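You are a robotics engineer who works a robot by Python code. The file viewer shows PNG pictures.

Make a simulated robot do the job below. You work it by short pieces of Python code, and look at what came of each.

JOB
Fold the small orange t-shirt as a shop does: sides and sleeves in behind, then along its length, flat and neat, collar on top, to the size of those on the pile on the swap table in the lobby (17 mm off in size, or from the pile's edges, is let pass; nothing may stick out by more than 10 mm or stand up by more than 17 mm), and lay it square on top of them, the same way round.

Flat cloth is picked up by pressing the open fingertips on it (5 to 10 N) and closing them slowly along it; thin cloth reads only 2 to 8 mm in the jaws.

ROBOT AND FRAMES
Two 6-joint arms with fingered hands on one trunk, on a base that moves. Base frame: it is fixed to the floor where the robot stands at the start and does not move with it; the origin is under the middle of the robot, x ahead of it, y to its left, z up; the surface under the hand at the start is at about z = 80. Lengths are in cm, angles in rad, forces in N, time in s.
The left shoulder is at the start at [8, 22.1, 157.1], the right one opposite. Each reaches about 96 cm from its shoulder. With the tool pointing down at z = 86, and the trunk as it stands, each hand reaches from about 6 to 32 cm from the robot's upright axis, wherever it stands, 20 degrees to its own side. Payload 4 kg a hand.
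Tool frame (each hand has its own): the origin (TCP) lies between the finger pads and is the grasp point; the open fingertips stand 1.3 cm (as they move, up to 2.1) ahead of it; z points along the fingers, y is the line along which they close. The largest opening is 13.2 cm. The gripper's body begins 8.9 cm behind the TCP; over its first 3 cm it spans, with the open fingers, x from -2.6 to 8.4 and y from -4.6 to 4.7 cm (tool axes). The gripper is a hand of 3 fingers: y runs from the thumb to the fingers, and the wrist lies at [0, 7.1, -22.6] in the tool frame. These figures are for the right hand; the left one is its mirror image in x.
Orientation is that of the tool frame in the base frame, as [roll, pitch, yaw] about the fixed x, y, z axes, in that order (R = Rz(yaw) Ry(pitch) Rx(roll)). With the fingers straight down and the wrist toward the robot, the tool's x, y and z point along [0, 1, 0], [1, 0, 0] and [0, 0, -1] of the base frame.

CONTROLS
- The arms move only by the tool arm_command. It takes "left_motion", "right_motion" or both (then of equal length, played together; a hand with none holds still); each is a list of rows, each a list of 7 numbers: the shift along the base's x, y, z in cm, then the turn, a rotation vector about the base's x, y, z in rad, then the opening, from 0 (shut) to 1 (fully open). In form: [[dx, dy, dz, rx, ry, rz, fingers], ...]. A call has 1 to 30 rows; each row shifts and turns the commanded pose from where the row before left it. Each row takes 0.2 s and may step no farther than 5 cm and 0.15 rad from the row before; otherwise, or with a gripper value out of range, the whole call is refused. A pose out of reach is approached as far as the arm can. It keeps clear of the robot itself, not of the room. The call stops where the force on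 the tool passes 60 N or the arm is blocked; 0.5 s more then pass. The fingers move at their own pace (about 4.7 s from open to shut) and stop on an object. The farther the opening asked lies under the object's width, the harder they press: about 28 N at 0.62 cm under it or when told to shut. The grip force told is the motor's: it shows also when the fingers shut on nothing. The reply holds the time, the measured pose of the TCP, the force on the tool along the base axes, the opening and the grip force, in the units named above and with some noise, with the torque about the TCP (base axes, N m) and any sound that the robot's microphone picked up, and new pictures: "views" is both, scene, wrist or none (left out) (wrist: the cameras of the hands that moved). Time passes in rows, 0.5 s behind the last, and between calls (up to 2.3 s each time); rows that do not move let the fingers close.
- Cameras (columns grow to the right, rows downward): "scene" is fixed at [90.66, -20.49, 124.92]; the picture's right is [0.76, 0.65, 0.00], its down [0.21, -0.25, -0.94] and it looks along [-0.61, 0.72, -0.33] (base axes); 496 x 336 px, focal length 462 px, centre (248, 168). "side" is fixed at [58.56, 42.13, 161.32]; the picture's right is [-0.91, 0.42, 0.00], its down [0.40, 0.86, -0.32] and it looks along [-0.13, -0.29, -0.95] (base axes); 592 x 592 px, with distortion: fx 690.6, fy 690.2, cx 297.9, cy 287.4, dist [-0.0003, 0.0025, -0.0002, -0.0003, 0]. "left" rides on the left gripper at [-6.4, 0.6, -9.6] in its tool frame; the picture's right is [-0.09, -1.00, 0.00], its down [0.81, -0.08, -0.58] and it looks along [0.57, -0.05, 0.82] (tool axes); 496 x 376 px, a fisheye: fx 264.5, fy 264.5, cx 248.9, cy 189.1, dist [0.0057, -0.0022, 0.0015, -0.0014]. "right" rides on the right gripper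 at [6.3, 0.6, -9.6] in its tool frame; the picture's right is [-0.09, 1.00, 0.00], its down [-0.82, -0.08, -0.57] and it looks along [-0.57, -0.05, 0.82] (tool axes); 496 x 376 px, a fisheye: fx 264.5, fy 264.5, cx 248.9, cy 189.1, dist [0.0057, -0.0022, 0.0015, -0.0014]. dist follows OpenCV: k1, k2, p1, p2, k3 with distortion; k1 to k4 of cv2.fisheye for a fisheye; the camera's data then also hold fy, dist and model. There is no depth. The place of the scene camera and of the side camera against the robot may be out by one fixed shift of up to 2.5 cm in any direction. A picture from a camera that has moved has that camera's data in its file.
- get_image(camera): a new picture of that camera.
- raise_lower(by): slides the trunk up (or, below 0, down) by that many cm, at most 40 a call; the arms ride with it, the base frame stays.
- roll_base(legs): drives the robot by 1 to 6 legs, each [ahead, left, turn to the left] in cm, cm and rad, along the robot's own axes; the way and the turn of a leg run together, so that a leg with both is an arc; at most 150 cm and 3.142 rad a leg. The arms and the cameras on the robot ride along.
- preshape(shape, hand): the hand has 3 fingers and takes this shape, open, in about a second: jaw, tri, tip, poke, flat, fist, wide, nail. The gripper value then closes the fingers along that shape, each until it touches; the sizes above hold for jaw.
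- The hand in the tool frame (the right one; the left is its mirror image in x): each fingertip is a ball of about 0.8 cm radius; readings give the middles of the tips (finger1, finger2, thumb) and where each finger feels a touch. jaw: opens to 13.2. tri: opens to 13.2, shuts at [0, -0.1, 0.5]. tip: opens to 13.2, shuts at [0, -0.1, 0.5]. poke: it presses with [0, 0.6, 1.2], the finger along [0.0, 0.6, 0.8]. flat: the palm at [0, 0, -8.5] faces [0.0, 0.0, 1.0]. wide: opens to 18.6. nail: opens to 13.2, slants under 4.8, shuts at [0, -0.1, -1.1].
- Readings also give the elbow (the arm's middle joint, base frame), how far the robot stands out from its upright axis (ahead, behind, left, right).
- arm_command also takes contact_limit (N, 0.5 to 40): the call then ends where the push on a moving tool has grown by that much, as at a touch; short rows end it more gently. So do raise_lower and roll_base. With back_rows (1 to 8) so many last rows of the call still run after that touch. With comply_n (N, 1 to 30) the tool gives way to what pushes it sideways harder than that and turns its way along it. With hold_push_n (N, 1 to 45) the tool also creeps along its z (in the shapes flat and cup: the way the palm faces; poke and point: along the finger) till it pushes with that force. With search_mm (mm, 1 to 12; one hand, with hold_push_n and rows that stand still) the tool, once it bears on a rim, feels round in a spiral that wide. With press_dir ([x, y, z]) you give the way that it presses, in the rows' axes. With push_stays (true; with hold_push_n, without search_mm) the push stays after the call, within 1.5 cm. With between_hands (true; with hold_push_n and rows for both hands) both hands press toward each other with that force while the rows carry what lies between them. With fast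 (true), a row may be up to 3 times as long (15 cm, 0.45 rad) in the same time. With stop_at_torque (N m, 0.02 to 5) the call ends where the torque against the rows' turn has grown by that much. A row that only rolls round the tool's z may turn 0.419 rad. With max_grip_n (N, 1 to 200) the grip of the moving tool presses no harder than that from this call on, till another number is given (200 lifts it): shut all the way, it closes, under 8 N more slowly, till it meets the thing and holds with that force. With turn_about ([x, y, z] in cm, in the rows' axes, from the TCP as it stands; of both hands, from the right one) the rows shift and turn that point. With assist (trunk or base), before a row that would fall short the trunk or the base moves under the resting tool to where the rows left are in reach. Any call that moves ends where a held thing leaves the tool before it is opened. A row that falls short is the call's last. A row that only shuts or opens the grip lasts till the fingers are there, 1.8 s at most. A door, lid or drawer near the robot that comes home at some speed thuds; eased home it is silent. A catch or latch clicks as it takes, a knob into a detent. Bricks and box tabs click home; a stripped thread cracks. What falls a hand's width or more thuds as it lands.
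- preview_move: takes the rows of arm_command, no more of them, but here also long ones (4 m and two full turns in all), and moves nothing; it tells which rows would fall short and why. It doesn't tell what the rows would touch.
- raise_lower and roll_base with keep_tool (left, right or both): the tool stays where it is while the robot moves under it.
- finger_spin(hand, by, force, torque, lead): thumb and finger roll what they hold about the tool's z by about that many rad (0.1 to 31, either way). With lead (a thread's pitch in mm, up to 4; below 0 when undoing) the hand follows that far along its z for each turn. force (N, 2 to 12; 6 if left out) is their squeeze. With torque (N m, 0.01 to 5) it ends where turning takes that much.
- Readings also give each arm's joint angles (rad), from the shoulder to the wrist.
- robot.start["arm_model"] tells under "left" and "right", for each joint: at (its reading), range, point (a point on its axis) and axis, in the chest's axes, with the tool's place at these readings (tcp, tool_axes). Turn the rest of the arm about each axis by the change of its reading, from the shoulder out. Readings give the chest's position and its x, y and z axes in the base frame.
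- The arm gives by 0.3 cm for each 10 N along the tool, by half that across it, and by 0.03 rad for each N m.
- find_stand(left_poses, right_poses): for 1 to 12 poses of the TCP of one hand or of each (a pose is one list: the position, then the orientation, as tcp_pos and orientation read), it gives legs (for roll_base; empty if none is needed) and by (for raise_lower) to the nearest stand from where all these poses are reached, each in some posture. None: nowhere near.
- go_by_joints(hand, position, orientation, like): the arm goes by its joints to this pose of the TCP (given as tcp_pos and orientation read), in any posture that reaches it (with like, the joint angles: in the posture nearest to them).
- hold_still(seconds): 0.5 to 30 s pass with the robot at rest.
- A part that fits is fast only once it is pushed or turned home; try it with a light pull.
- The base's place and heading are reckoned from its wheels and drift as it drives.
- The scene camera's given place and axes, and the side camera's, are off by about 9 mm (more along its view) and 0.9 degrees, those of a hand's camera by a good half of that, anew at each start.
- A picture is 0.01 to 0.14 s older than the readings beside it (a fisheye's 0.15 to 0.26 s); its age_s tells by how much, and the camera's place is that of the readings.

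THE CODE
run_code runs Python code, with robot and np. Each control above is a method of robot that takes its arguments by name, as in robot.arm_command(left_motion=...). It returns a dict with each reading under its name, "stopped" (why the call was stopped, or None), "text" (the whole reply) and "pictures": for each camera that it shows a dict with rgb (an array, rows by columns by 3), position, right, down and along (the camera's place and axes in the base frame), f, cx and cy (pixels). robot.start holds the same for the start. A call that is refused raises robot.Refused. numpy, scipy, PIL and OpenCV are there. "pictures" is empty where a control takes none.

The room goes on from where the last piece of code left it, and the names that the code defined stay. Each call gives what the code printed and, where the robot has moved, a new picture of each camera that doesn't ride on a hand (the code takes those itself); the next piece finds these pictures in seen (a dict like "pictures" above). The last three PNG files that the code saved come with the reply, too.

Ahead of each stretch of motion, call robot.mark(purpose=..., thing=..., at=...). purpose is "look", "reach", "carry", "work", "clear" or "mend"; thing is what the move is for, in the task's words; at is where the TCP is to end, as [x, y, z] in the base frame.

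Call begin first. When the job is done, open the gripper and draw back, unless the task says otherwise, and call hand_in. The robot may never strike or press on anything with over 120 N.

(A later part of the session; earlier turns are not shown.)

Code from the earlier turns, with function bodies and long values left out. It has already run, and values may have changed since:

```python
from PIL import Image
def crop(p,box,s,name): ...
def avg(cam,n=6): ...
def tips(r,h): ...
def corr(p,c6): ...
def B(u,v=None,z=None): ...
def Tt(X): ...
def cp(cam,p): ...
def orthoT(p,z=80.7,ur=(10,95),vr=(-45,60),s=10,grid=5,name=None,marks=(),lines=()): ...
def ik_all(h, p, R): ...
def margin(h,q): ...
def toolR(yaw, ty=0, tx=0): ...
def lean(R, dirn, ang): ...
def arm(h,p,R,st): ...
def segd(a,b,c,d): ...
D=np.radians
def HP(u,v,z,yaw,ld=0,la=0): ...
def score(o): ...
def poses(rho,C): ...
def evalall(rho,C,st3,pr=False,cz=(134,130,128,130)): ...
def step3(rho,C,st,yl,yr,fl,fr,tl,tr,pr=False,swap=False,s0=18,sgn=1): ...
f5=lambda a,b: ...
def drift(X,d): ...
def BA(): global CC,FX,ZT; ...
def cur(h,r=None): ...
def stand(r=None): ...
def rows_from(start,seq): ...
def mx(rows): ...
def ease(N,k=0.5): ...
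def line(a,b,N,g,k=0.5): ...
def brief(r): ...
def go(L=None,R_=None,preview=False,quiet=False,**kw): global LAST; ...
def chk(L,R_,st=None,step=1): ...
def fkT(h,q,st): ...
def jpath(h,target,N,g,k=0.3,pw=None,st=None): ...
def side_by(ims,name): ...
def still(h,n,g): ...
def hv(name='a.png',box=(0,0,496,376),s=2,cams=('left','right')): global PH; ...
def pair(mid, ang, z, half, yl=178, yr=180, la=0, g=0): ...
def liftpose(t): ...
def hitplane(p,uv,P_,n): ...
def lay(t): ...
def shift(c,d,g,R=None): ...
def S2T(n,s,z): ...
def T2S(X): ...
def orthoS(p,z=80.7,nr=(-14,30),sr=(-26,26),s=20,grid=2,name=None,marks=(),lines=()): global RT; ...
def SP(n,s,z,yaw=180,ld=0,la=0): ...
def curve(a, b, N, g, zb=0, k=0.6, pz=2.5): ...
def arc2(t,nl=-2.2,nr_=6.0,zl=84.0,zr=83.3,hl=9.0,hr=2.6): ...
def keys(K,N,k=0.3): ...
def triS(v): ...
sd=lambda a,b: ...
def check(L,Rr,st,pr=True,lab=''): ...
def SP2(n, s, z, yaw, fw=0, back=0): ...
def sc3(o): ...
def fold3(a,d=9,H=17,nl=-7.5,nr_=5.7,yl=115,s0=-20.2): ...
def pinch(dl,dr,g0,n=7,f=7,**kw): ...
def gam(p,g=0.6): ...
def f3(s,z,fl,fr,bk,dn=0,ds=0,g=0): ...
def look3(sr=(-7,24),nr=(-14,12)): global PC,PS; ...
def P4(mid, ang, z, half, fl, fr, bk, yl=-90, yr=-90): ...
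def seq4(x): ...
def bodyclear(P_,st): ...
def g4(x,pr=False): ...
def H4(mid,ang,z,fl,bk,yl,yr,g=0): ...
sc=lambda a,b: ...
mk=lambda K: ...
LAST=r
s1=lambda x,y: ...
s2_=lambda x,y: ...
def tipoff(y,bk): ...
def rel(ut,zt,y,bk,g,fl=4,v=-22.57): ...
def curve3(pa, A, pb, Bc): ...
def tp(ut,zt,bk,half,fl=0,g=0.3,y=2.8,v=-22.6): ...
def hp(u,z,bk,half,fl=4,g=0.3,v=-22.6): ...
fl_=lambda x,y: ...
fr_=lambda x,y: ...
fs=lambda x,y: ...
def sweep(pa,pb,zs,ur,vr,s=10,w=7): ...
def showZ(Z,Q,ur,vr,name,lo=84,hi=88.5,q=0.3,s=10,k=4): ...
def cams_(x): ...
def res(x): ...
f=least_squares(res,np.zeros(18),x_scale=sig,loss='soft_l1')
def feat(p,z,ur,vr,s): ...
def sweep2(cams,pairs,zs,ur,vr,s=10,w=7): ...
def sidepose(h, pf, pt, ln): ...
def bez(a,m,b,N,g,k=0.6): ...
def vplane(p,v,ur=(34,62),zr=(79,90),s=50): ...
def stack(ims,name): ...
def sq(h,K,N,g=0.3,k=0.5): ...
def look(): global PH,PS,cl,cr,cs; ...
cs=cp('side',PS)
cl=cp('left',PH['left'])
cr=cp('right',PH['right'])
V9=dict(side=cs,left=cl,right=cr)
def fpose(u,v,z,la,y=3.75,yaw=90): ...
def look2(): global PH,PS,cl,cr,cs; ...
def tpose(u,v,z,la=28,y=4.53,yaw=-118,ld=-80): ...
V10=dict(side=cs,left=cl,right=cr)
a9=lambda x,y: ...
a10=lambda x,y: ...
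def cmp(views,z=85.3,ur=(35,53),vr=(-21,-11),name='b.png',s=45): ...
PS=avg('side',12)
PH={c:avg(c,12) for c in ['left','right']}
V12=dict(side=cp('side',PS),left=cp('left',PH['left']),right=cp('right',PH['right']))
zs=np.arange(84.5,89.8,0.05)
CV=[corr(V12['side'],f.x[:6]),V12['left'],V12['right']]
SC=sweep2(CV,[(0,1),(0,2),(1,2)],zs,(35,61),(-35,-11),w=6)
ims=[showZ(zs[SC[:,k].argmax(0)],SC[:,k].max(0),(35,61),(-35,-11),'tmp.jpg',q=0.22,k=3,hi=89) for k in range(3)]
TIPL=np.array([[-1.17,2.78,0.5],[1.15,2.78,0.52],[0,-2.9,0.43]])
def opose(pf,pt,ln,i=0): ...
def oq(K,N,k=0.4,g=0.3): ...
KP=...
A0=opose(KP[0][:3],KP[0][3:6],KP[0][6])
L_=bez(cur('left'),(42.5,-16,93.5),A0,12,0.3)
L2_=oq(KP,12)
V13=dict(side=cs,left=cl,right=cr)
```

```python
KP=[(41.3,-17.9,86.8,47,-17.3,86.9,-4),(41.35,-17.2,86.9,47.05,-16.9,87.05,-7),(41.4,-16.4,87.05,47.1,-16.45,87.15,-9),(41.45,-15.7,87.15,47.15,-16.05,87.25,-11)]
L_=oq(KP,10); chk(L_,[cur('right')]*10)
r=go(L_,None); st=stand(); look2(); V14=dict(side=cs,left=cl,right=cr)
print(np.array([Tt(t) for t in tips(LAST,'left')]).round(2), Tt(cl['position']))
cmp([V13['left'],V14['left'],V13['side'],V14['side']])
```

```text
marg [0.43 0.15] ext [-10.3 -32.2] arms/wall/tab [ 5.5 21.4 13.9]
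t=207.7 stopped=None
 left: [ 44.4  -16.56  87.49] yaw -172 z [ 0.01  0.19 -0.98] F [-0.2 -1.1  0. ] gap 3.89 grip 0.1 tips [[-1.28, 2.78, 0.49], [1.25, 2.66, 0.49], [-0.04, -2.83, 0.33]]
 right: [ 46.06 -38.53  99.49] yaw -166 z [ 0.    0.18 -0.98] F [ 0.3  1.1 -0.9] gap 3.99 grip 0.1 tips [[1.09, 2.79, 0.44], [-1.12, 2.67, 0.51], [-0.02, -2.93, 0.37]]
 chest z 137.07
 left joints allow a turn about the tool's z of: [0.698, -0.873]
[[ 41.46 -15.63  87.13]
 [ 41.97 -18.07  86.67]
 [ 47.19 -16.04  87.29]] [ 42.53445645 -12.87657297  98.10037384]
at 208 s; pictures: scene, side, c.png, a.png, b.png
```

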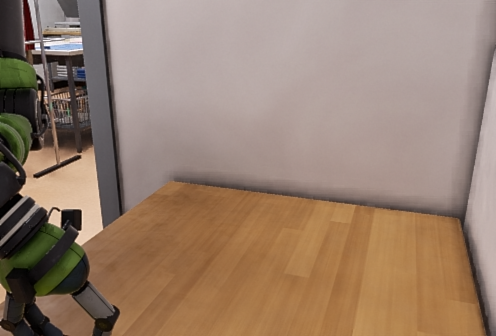

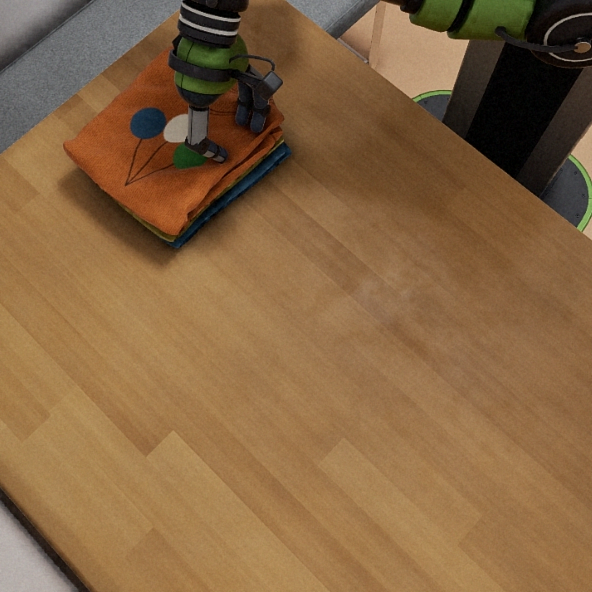

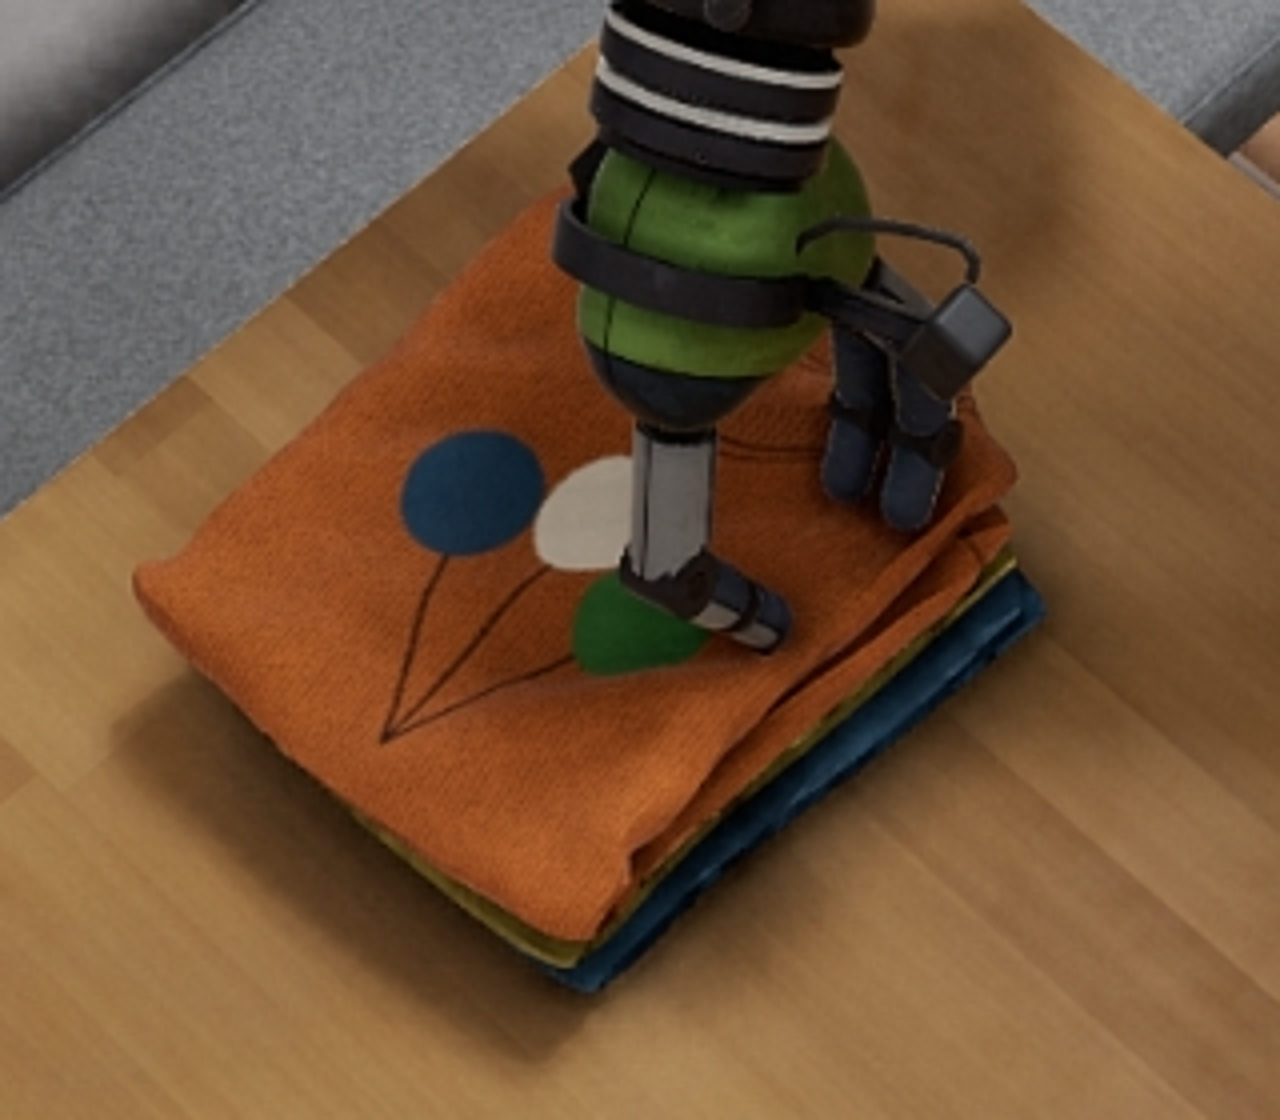

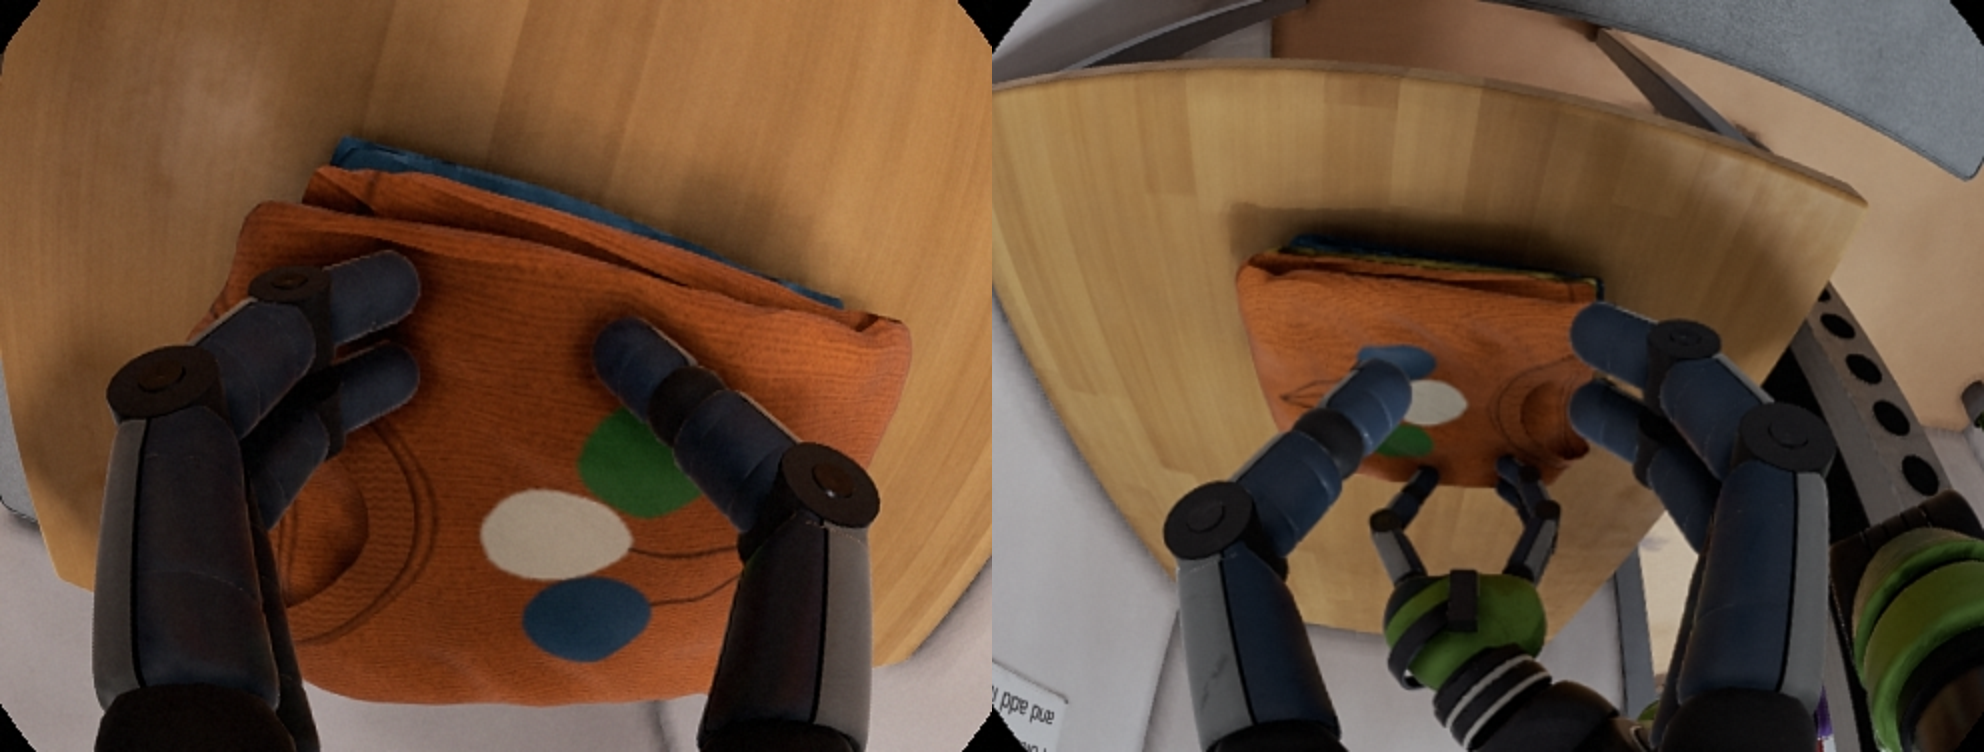

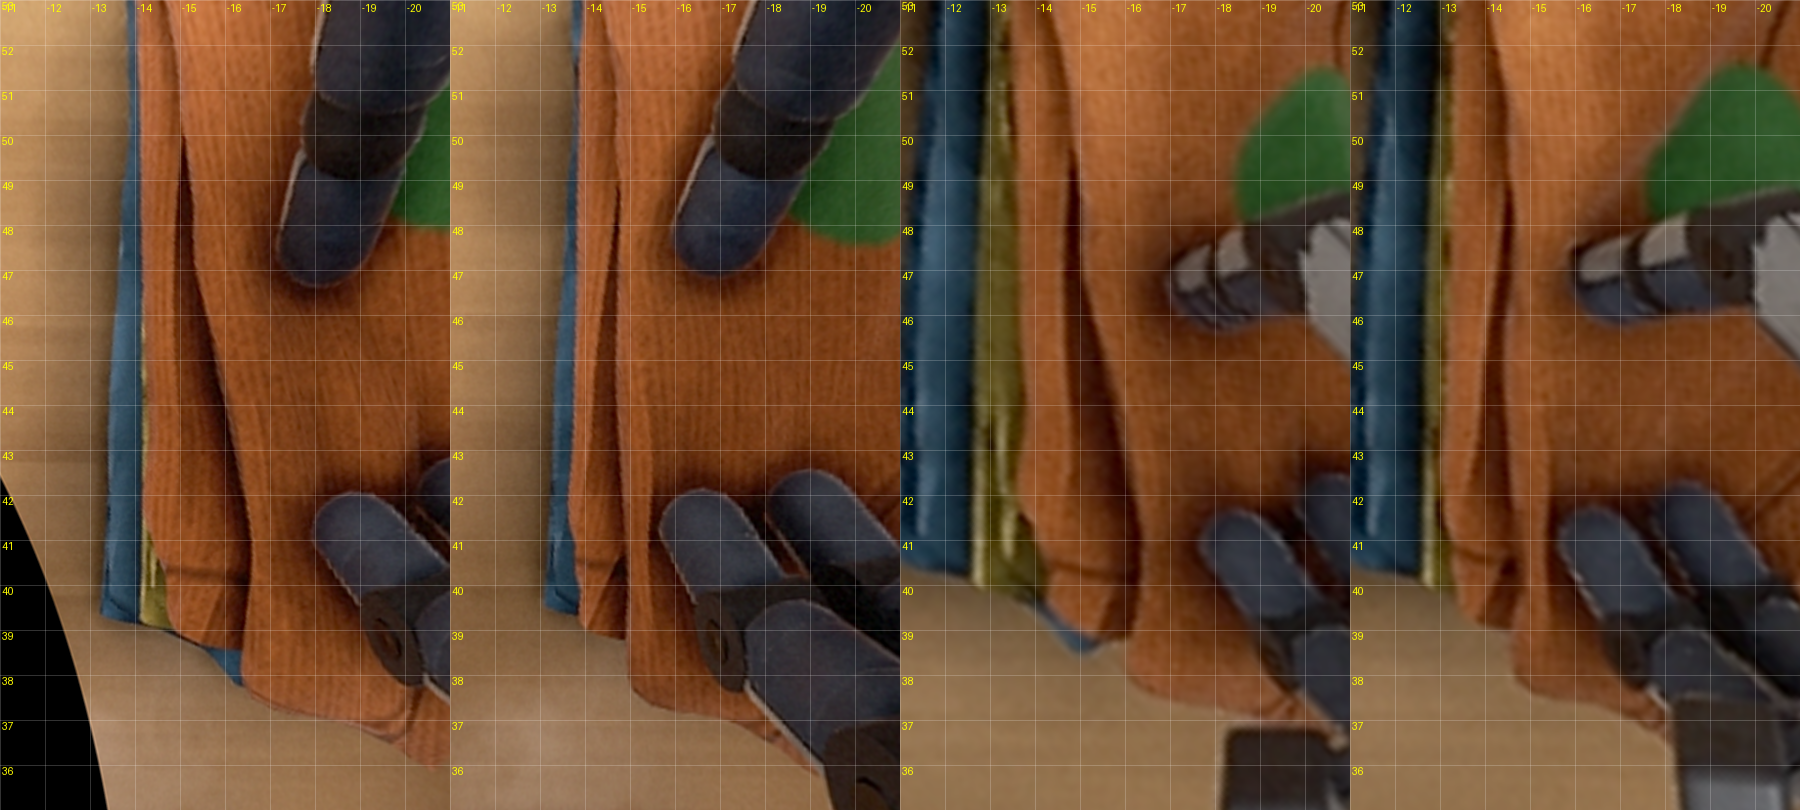

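```python
c=cur('left'); Le=(c[0]+np.array([1.0,0.6,6.5]),c[1]); L_=bez(c,c[0]+np.array([0,0.25,3.0]),Le,6,0.3)
chk(L_,[cur('right')]*6)
robot.mark(purpose='clear',thing='the folded orange t-shirt on the pile',at=[float(x) for x in B(*Le[0])])
r=go(L_,None); st=stand()
PS=avg('side',8); crop(PS,(30,0,350,280),4,'c.png'); hv(); PH={c:avg(c,10) for c in ['left','right']}
cs=cp('side',PS); cl=cp('left',PH['left']); cr=cp('right',PH['right']); V15=dict(side=cs,left=cl,right=cr)
side_by([orthoT(gam(c,.8),85.3,(34,62),(-36,-10),36,1) for c in [cl,cr]],'b.png')
print(Tt(cl['position']),Tt(cr['position']))
```

```text
marg [0.35 0.15] ext [-11.  -32.2] arms/wall/tab [ 5.8 21.4 13.9]
t=209.6 stopped=None
 left: [ 45.38 -15.91  93.94] yaw -172 z [ 0.01  0.19 -0.98] F [-0.4 -0.5 -0.9] gap 3.89 grip 0.1 tips [[-1.28, 2.78, 0.49], [1.25, 2.66, 0.49], [-0.04, -2.83, 0.33]]
 right: [ 46.07 -38.53  99.49] yaw -166 z [ 0.    0.18 -0.98] F [ 0.1  0.8 -1. ] gap 3.99 grip 0.0 tips [[1.09, 2.79, 0.44], [-1.12, 2.67, 0.51], [-0.02, -2.93, 0.37]]
 chest z 137.06
 left joints allow a turn about the tool's z of: [0.698, -0.698]
[ 43.52600773 -12.23238019 104.54024124] [ 47.28977481 -47.66096195 108.24737512]
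at 210 s; pictures: scene, side, c.png, a.png, b.png
```

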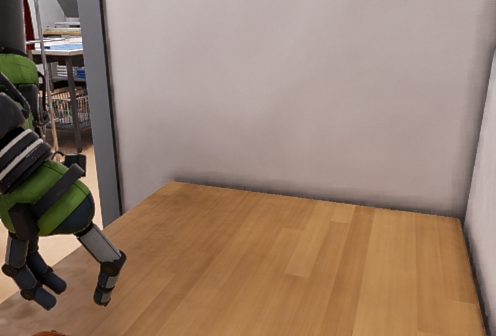

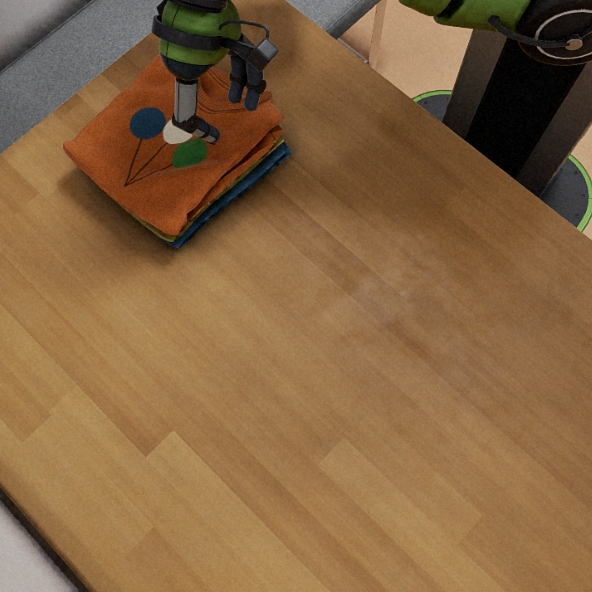

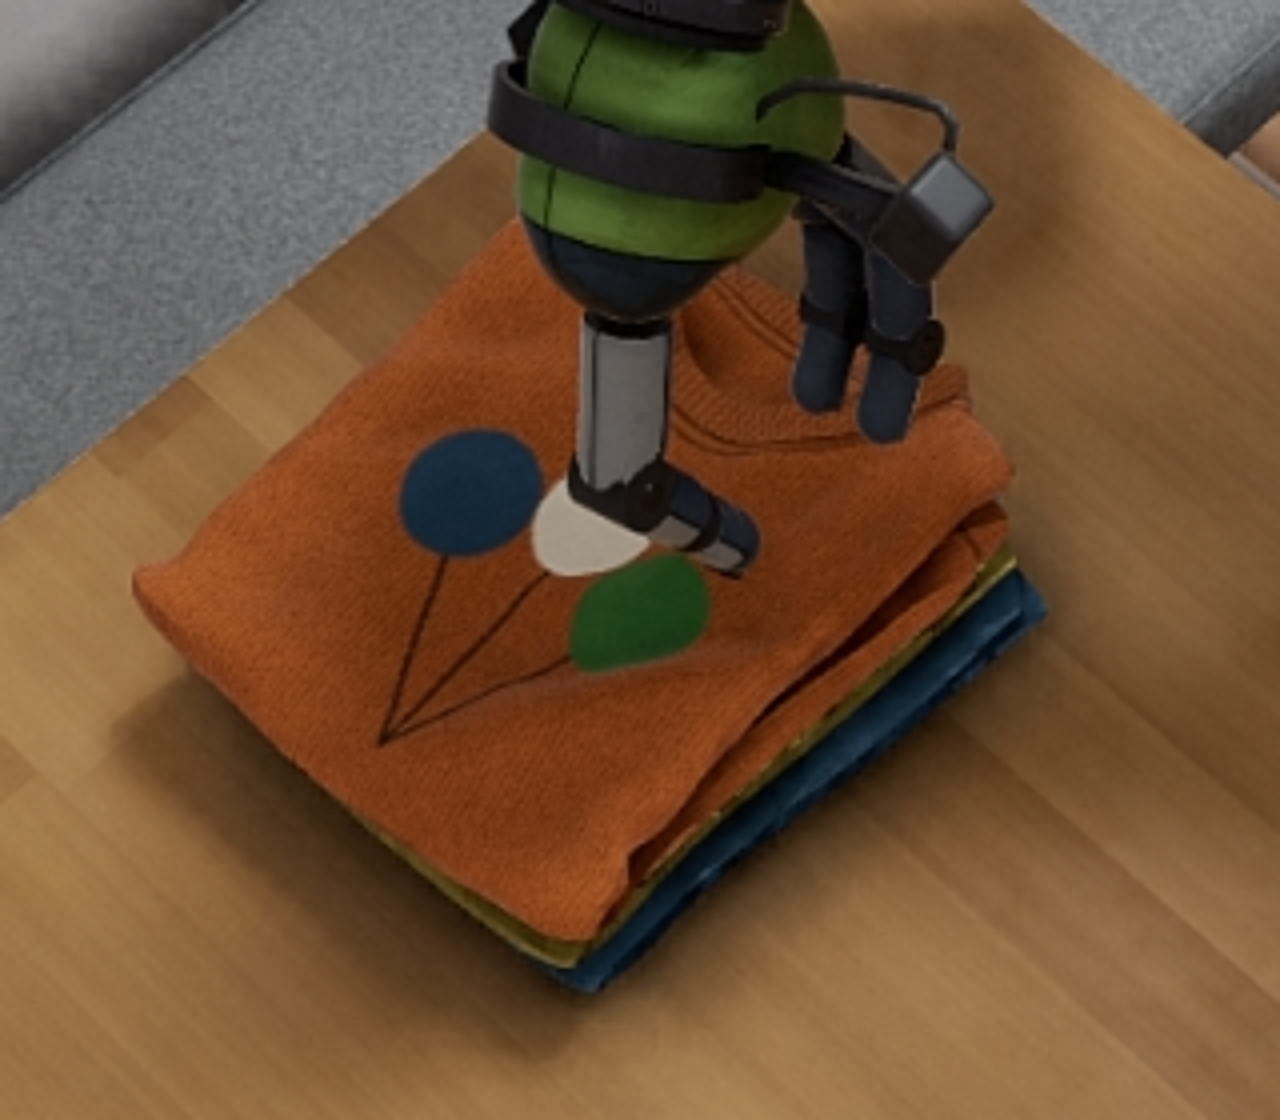

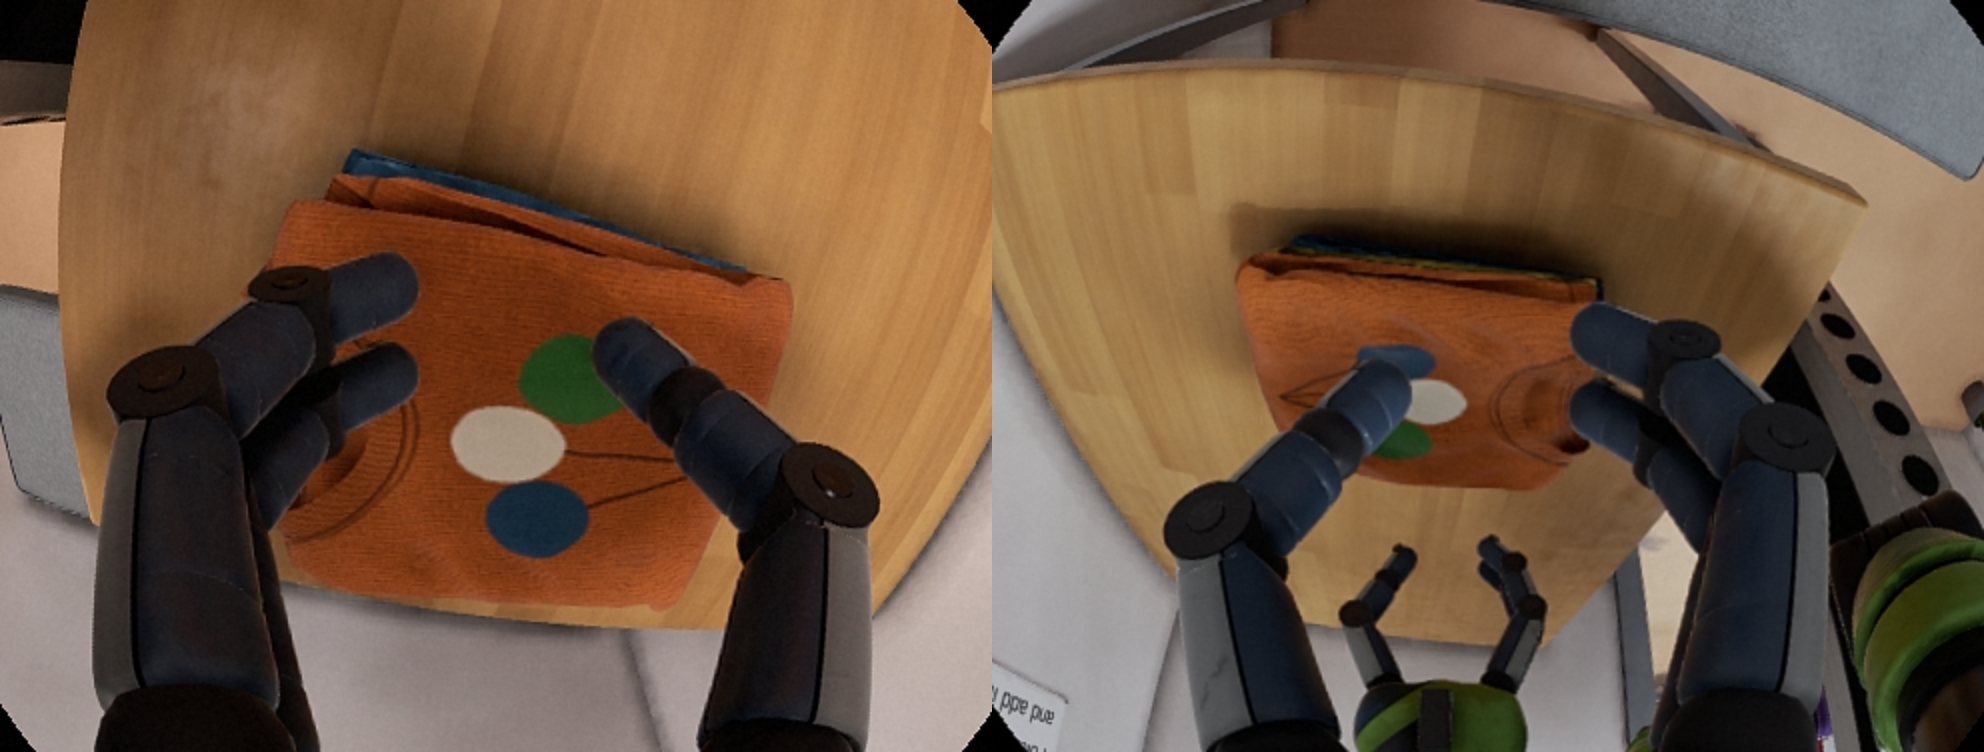

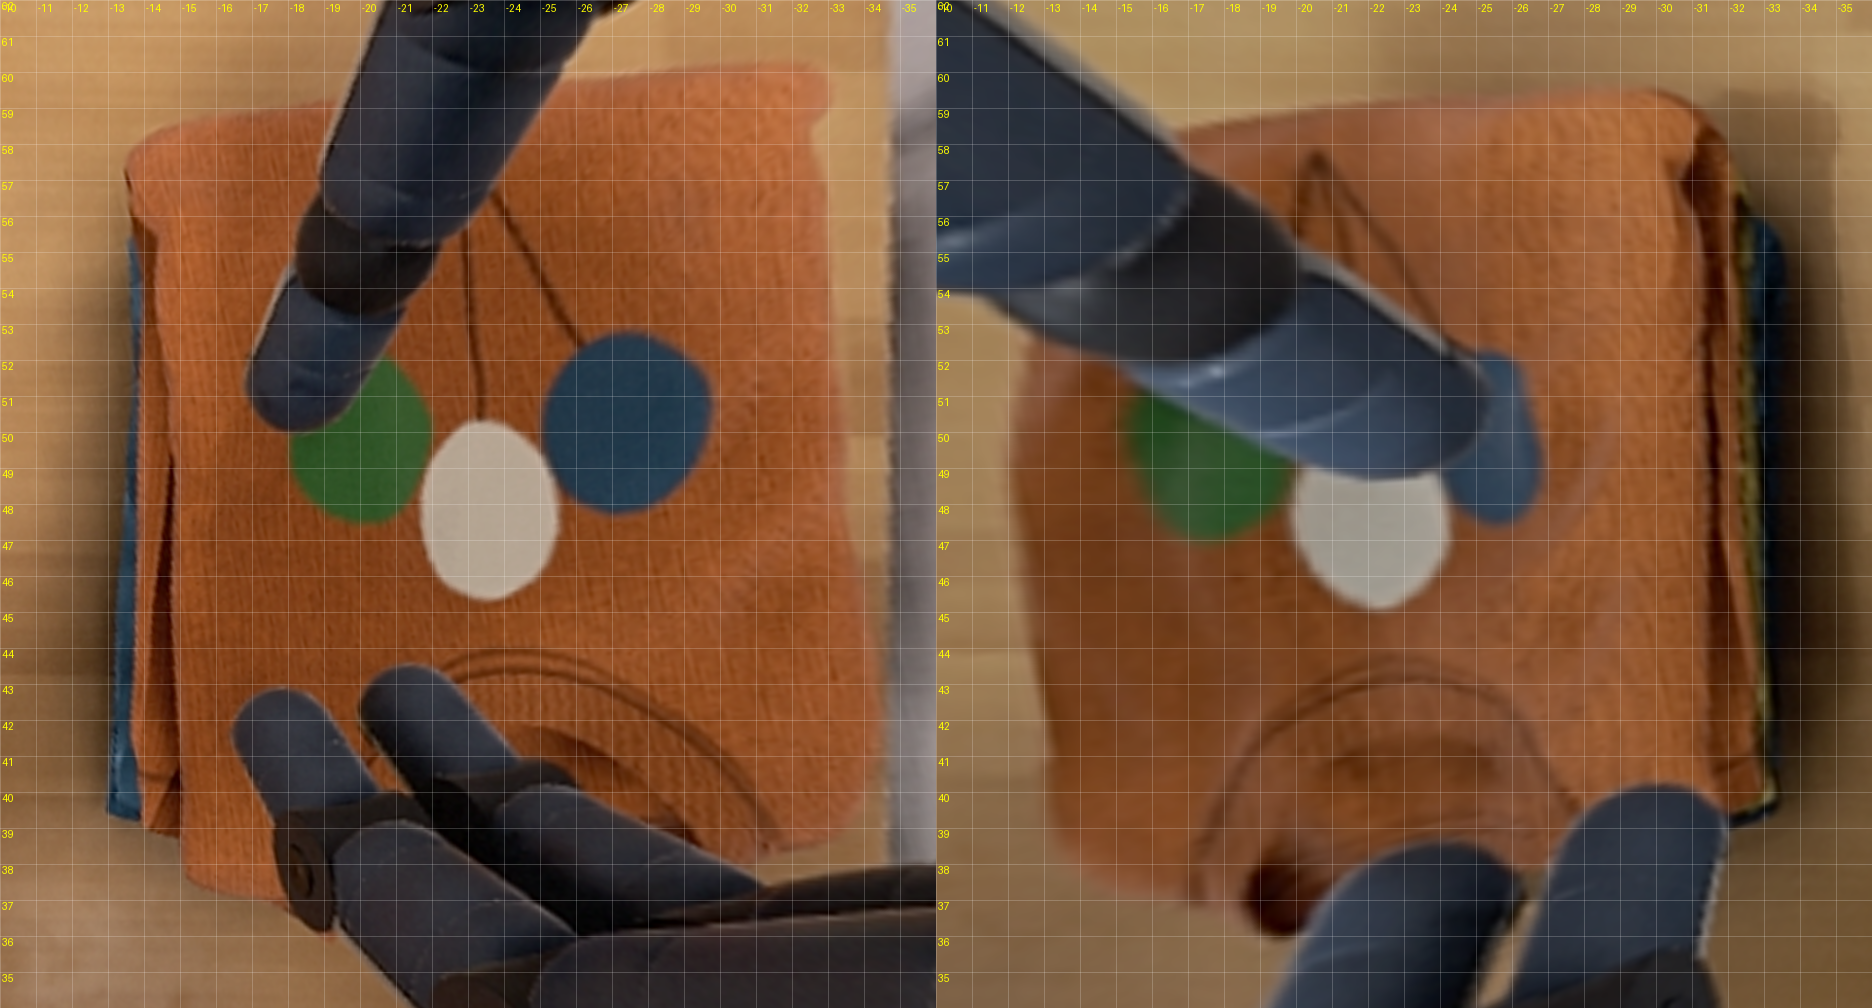

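```python
zs=np.arange(84.5,89.3,0.05)
CV=[corr(V15['side'],f.x[:6]),V15['left'],V15['right']]
SC=sweep2(CV,[(0,1),(0,2),(1,2)],zs,(35,61),(-35,-11),w=7)
ims=[showZ(zs[SC[:,k].argmax(0)],SC[:,k].max(0),(35,61),(-35,-11),'tmp.jpg',q=0.22,k=3,hi=89) for k in range(3)]
side_by(ims,'a.png'); Image.open('a.png').save('a2.png')
side_by([orthoT(gam(c,.8),86.0,(34,62),(-36,-10),30,1) for c in [V9['side'],V15['side']]],'b.png')
stack([vplane(V15['right'],-16,(34,62),(83,92)),vplane(V10['right'],-16,(34,62),(83,92))],'c.png')
```

```text
at 210 s; pictures: b.png, c.png
```

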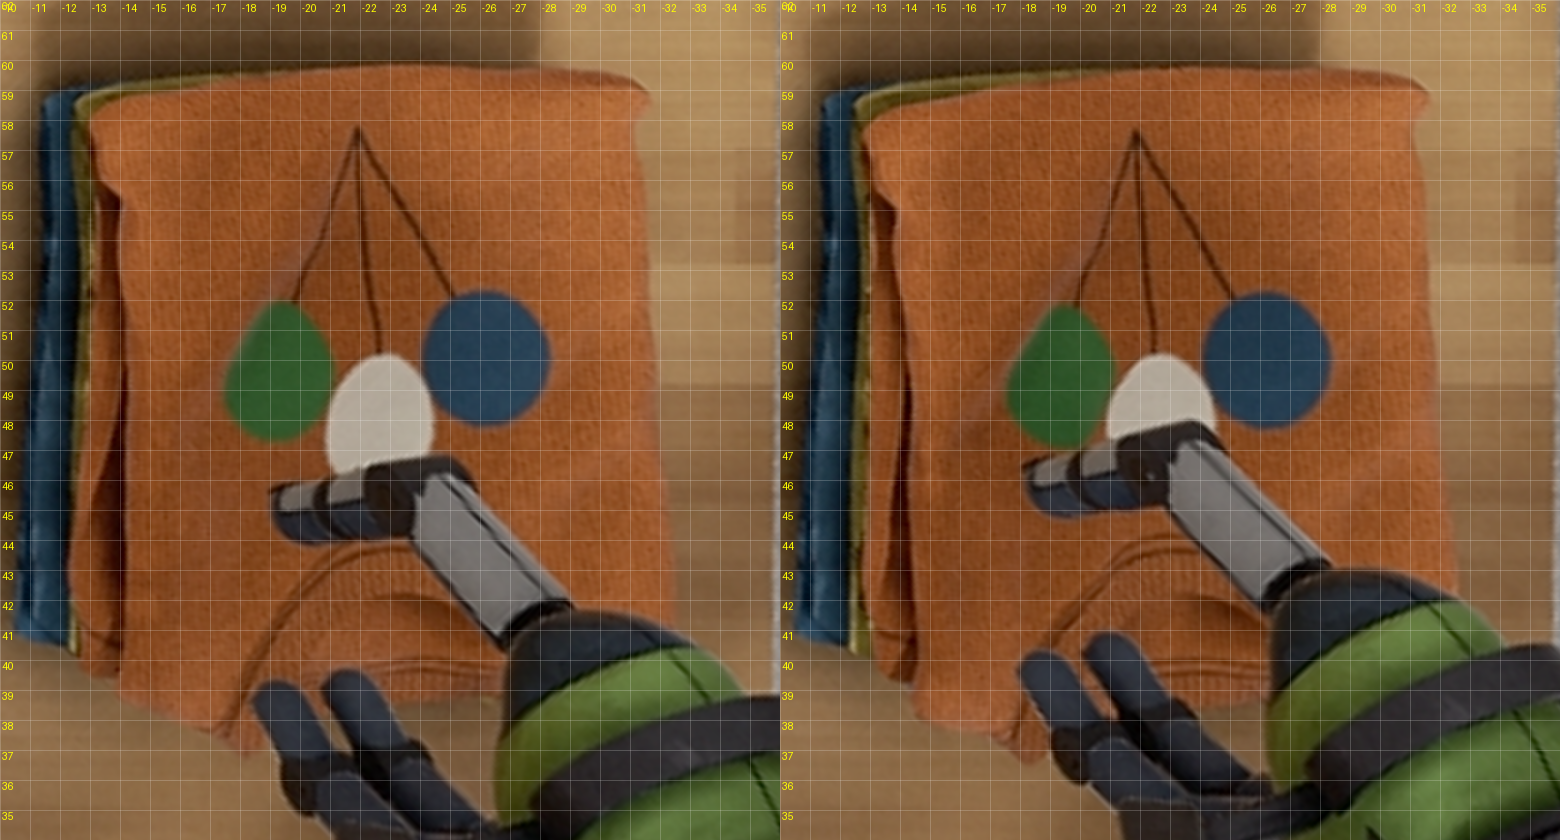

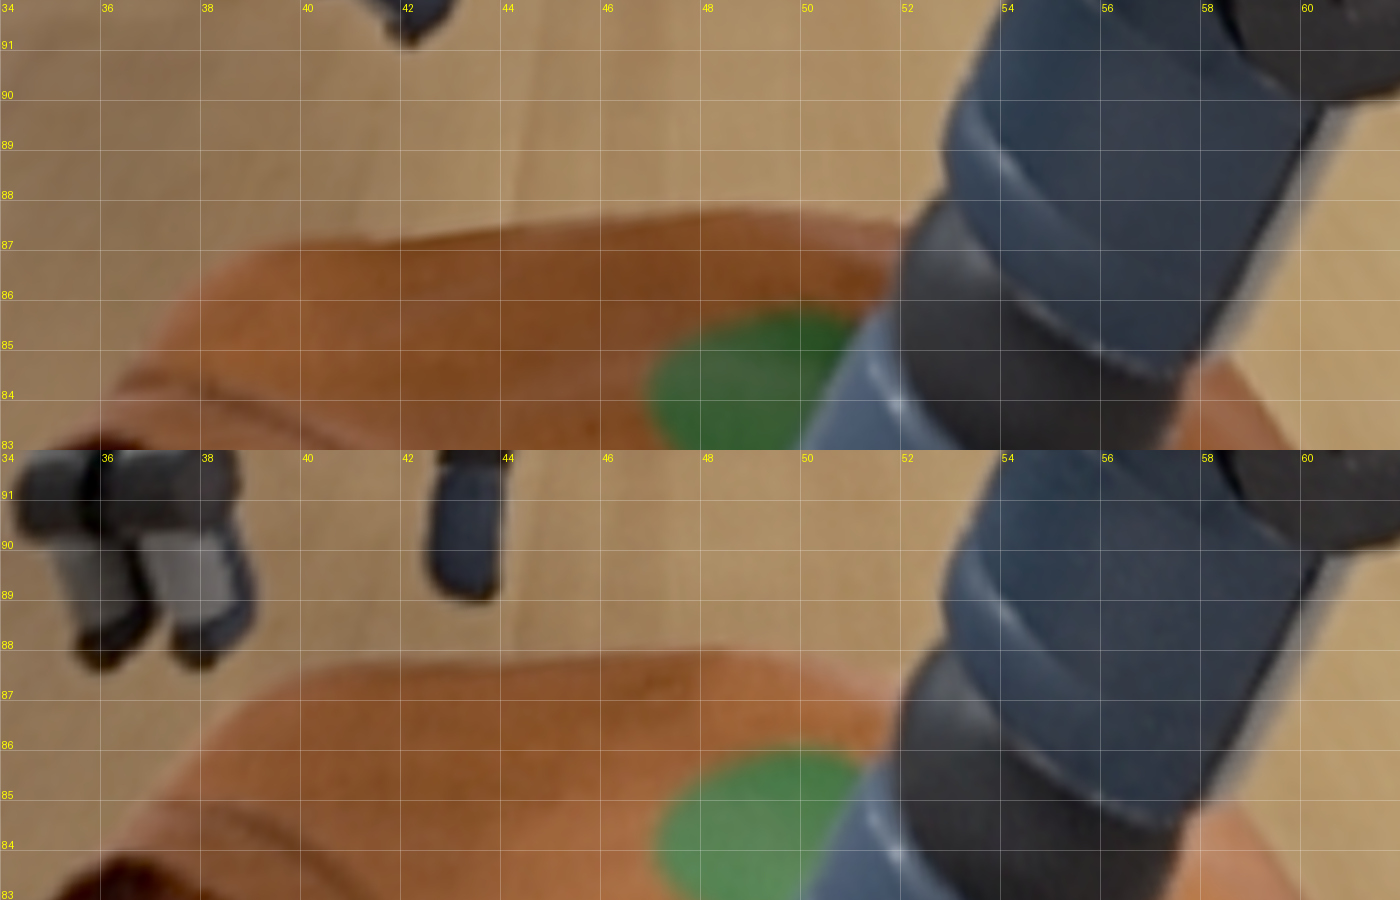

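View /workdir/runs/start0/a.png

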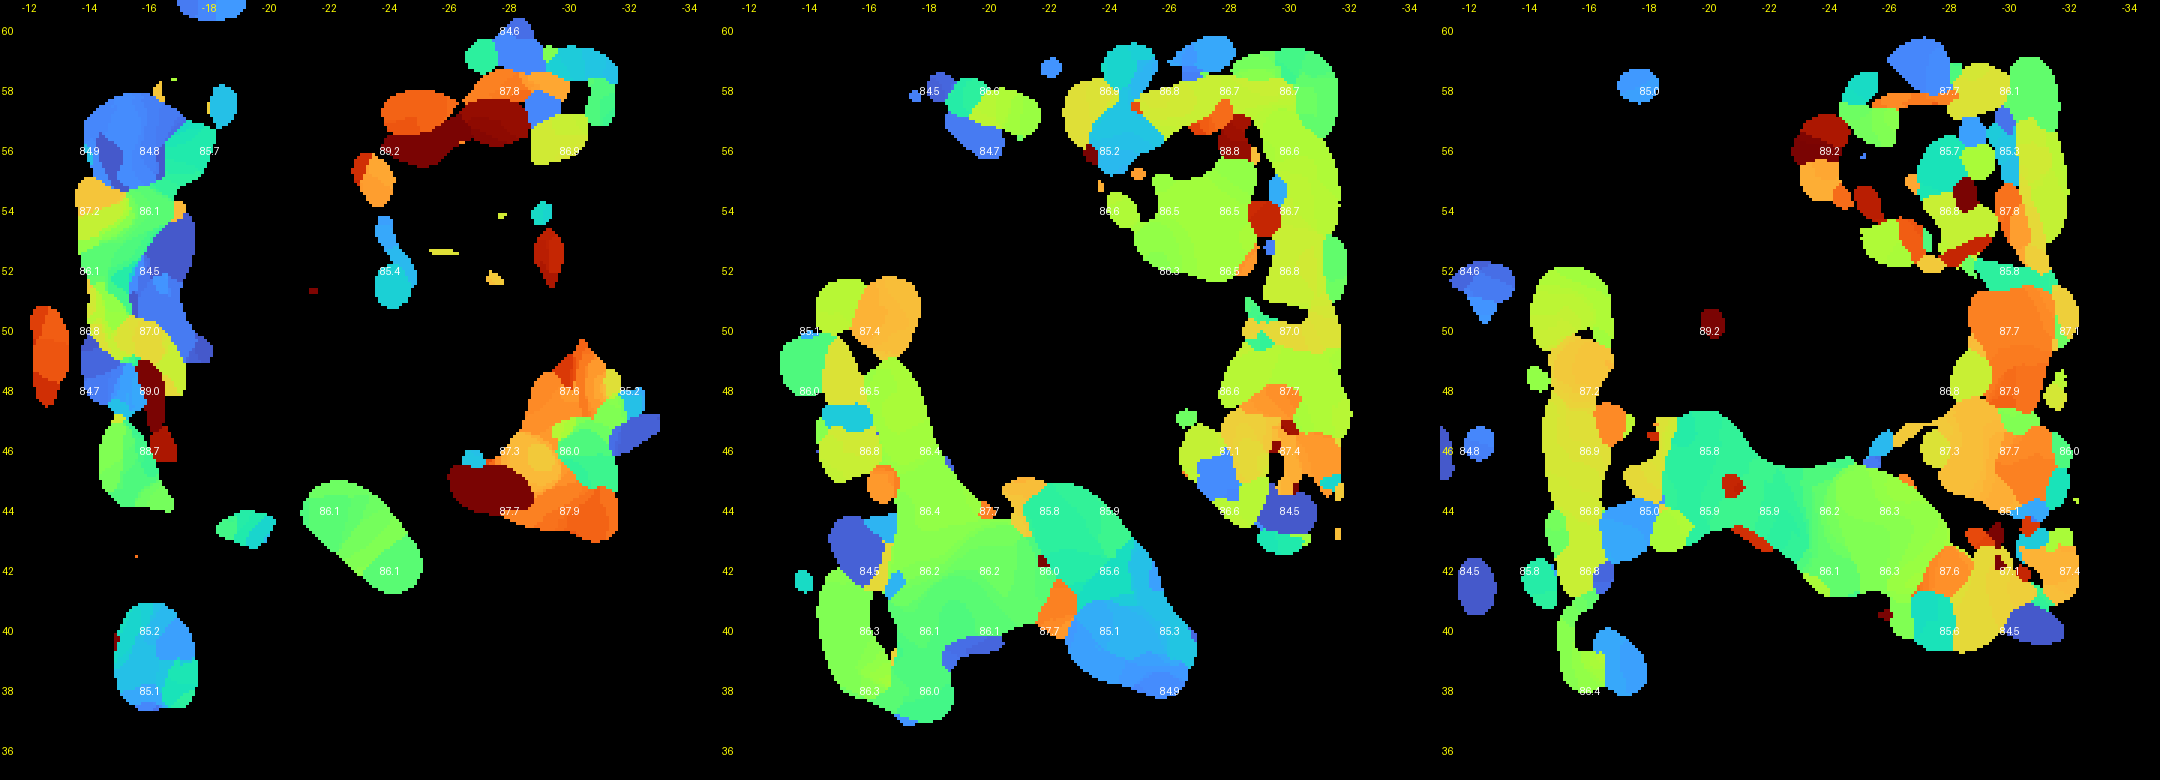

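```python
TIPL=np.array([[-1.2,7.4,0.5],[1.2,7.4,0.5],[0,-7.5,0.4]])
KP=[(39.6,-17.1,87.6,54.5,-16.3,88.3,-3),(39.7,-17.0,86.7,54.6,-16.3,87.35,-3),(40.0,-16.6,86.4,54.9,-16.3,86.95,-3),(40.5,-15.95,86.45,55.4,-16.35,86.85,-4)]
A0=opose(KP[0][:3],KP[0][3:6],KP[0][6]); L_=line(cur('left'),A0,16,1.0); L2_=oq(KP,9,g=1.0)
chk(L_+L2_,[cur('right')]*25)
for l in L2_[::2]: print((l[0]+TIPL@l[1].T).round(2).tolist())
r=go(L_+L2_,None,preview=True)
if 'every row is in reach' in r['text']:
    robot.mark(purpose='mend',thing="the orange t-shirt: swing the top half's left side back in line",at=[float(x) for x in B(*L2_[-1][0])])
    r=go(L_+L2_,None); st=stand(); look2(); V16=dict(side=cs,left=cl,right=cr)
    print(np.array([Tt(t) for t in tips(LAST,'left')]).round(2), Tt(cl['position']))
    cmp([V15['left'],V16['left'],V15['side'],V16['side']],ur=(35,61),s=40)
```

```text
marg [0.36 0.15] ext [-11.  -32.2] arms/wall/tab [ 7.5 21.4 13.9]
[[39.61, -17.09, 87.33], [39.93, -19.47, 87.21], [54.52, -16.3, 88.02]]
[[39.69, -17.02, 86.75], [40.0, -19.39, 86.63], [54.6, -16.3, 87.41]]
[[39.89, -16.75, 86.44], [40.16, -19.13, 86.32], [54.82, -16.3, 87.02]]
[[40.2, -16.34, 86.4], [40.4, -18.72, 86.27], [55.14, -16.31, 86.89]]
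[[40.5, -15.95, 86.45], [40.63, -18.34, 86.29], [55.44, -16.35, 86.85]]
{'left_motion': (np.float64(0.48), np.float64(0.017))}
every row is in reach
left fingertips at the last pose, as now bent (base frame): [[47.8, 1.7, 86.6], [48.8, -0.4, 86.5], [53.4, 2.9, 86.8]]
t=215.1 stopped=None
 left: [ 47.9  -16.82  87.12] yaw -177 z [ 0.02  0.07 -1.  ] F [-1.4 -0.9  0.5] gap 13.17 grip 0.0 tips [[-1.26, 7.35, 0.42], [1.25, 7.44, 0.51], [-0.05, -7.48, 0.38]]
 right: [ 46.07 -38.54  99.49] yaw -166 z [ 0.    0.18 -0.98] F [ 0.4  0.9 -0.9] gap 3.99 grip 0.2 tips [[1.09, 2.79, 0.44], [-1.12, 2.67, 0.51], [-0.02, -2.93, 0.37]]
 chest z 137.07
 left joints allow a turn about the tool's z of: [0.698, -1.222]
[[ 40.51 -15.9   86.58]
 [ 40.55 -18.39  86.32]
 [ 55.38 -16.37  86.95]] [ 46.5344244  -11.7568722   97.19605725]
at 220 s; pictures: scene, side, c.png, a.png, b.png
```

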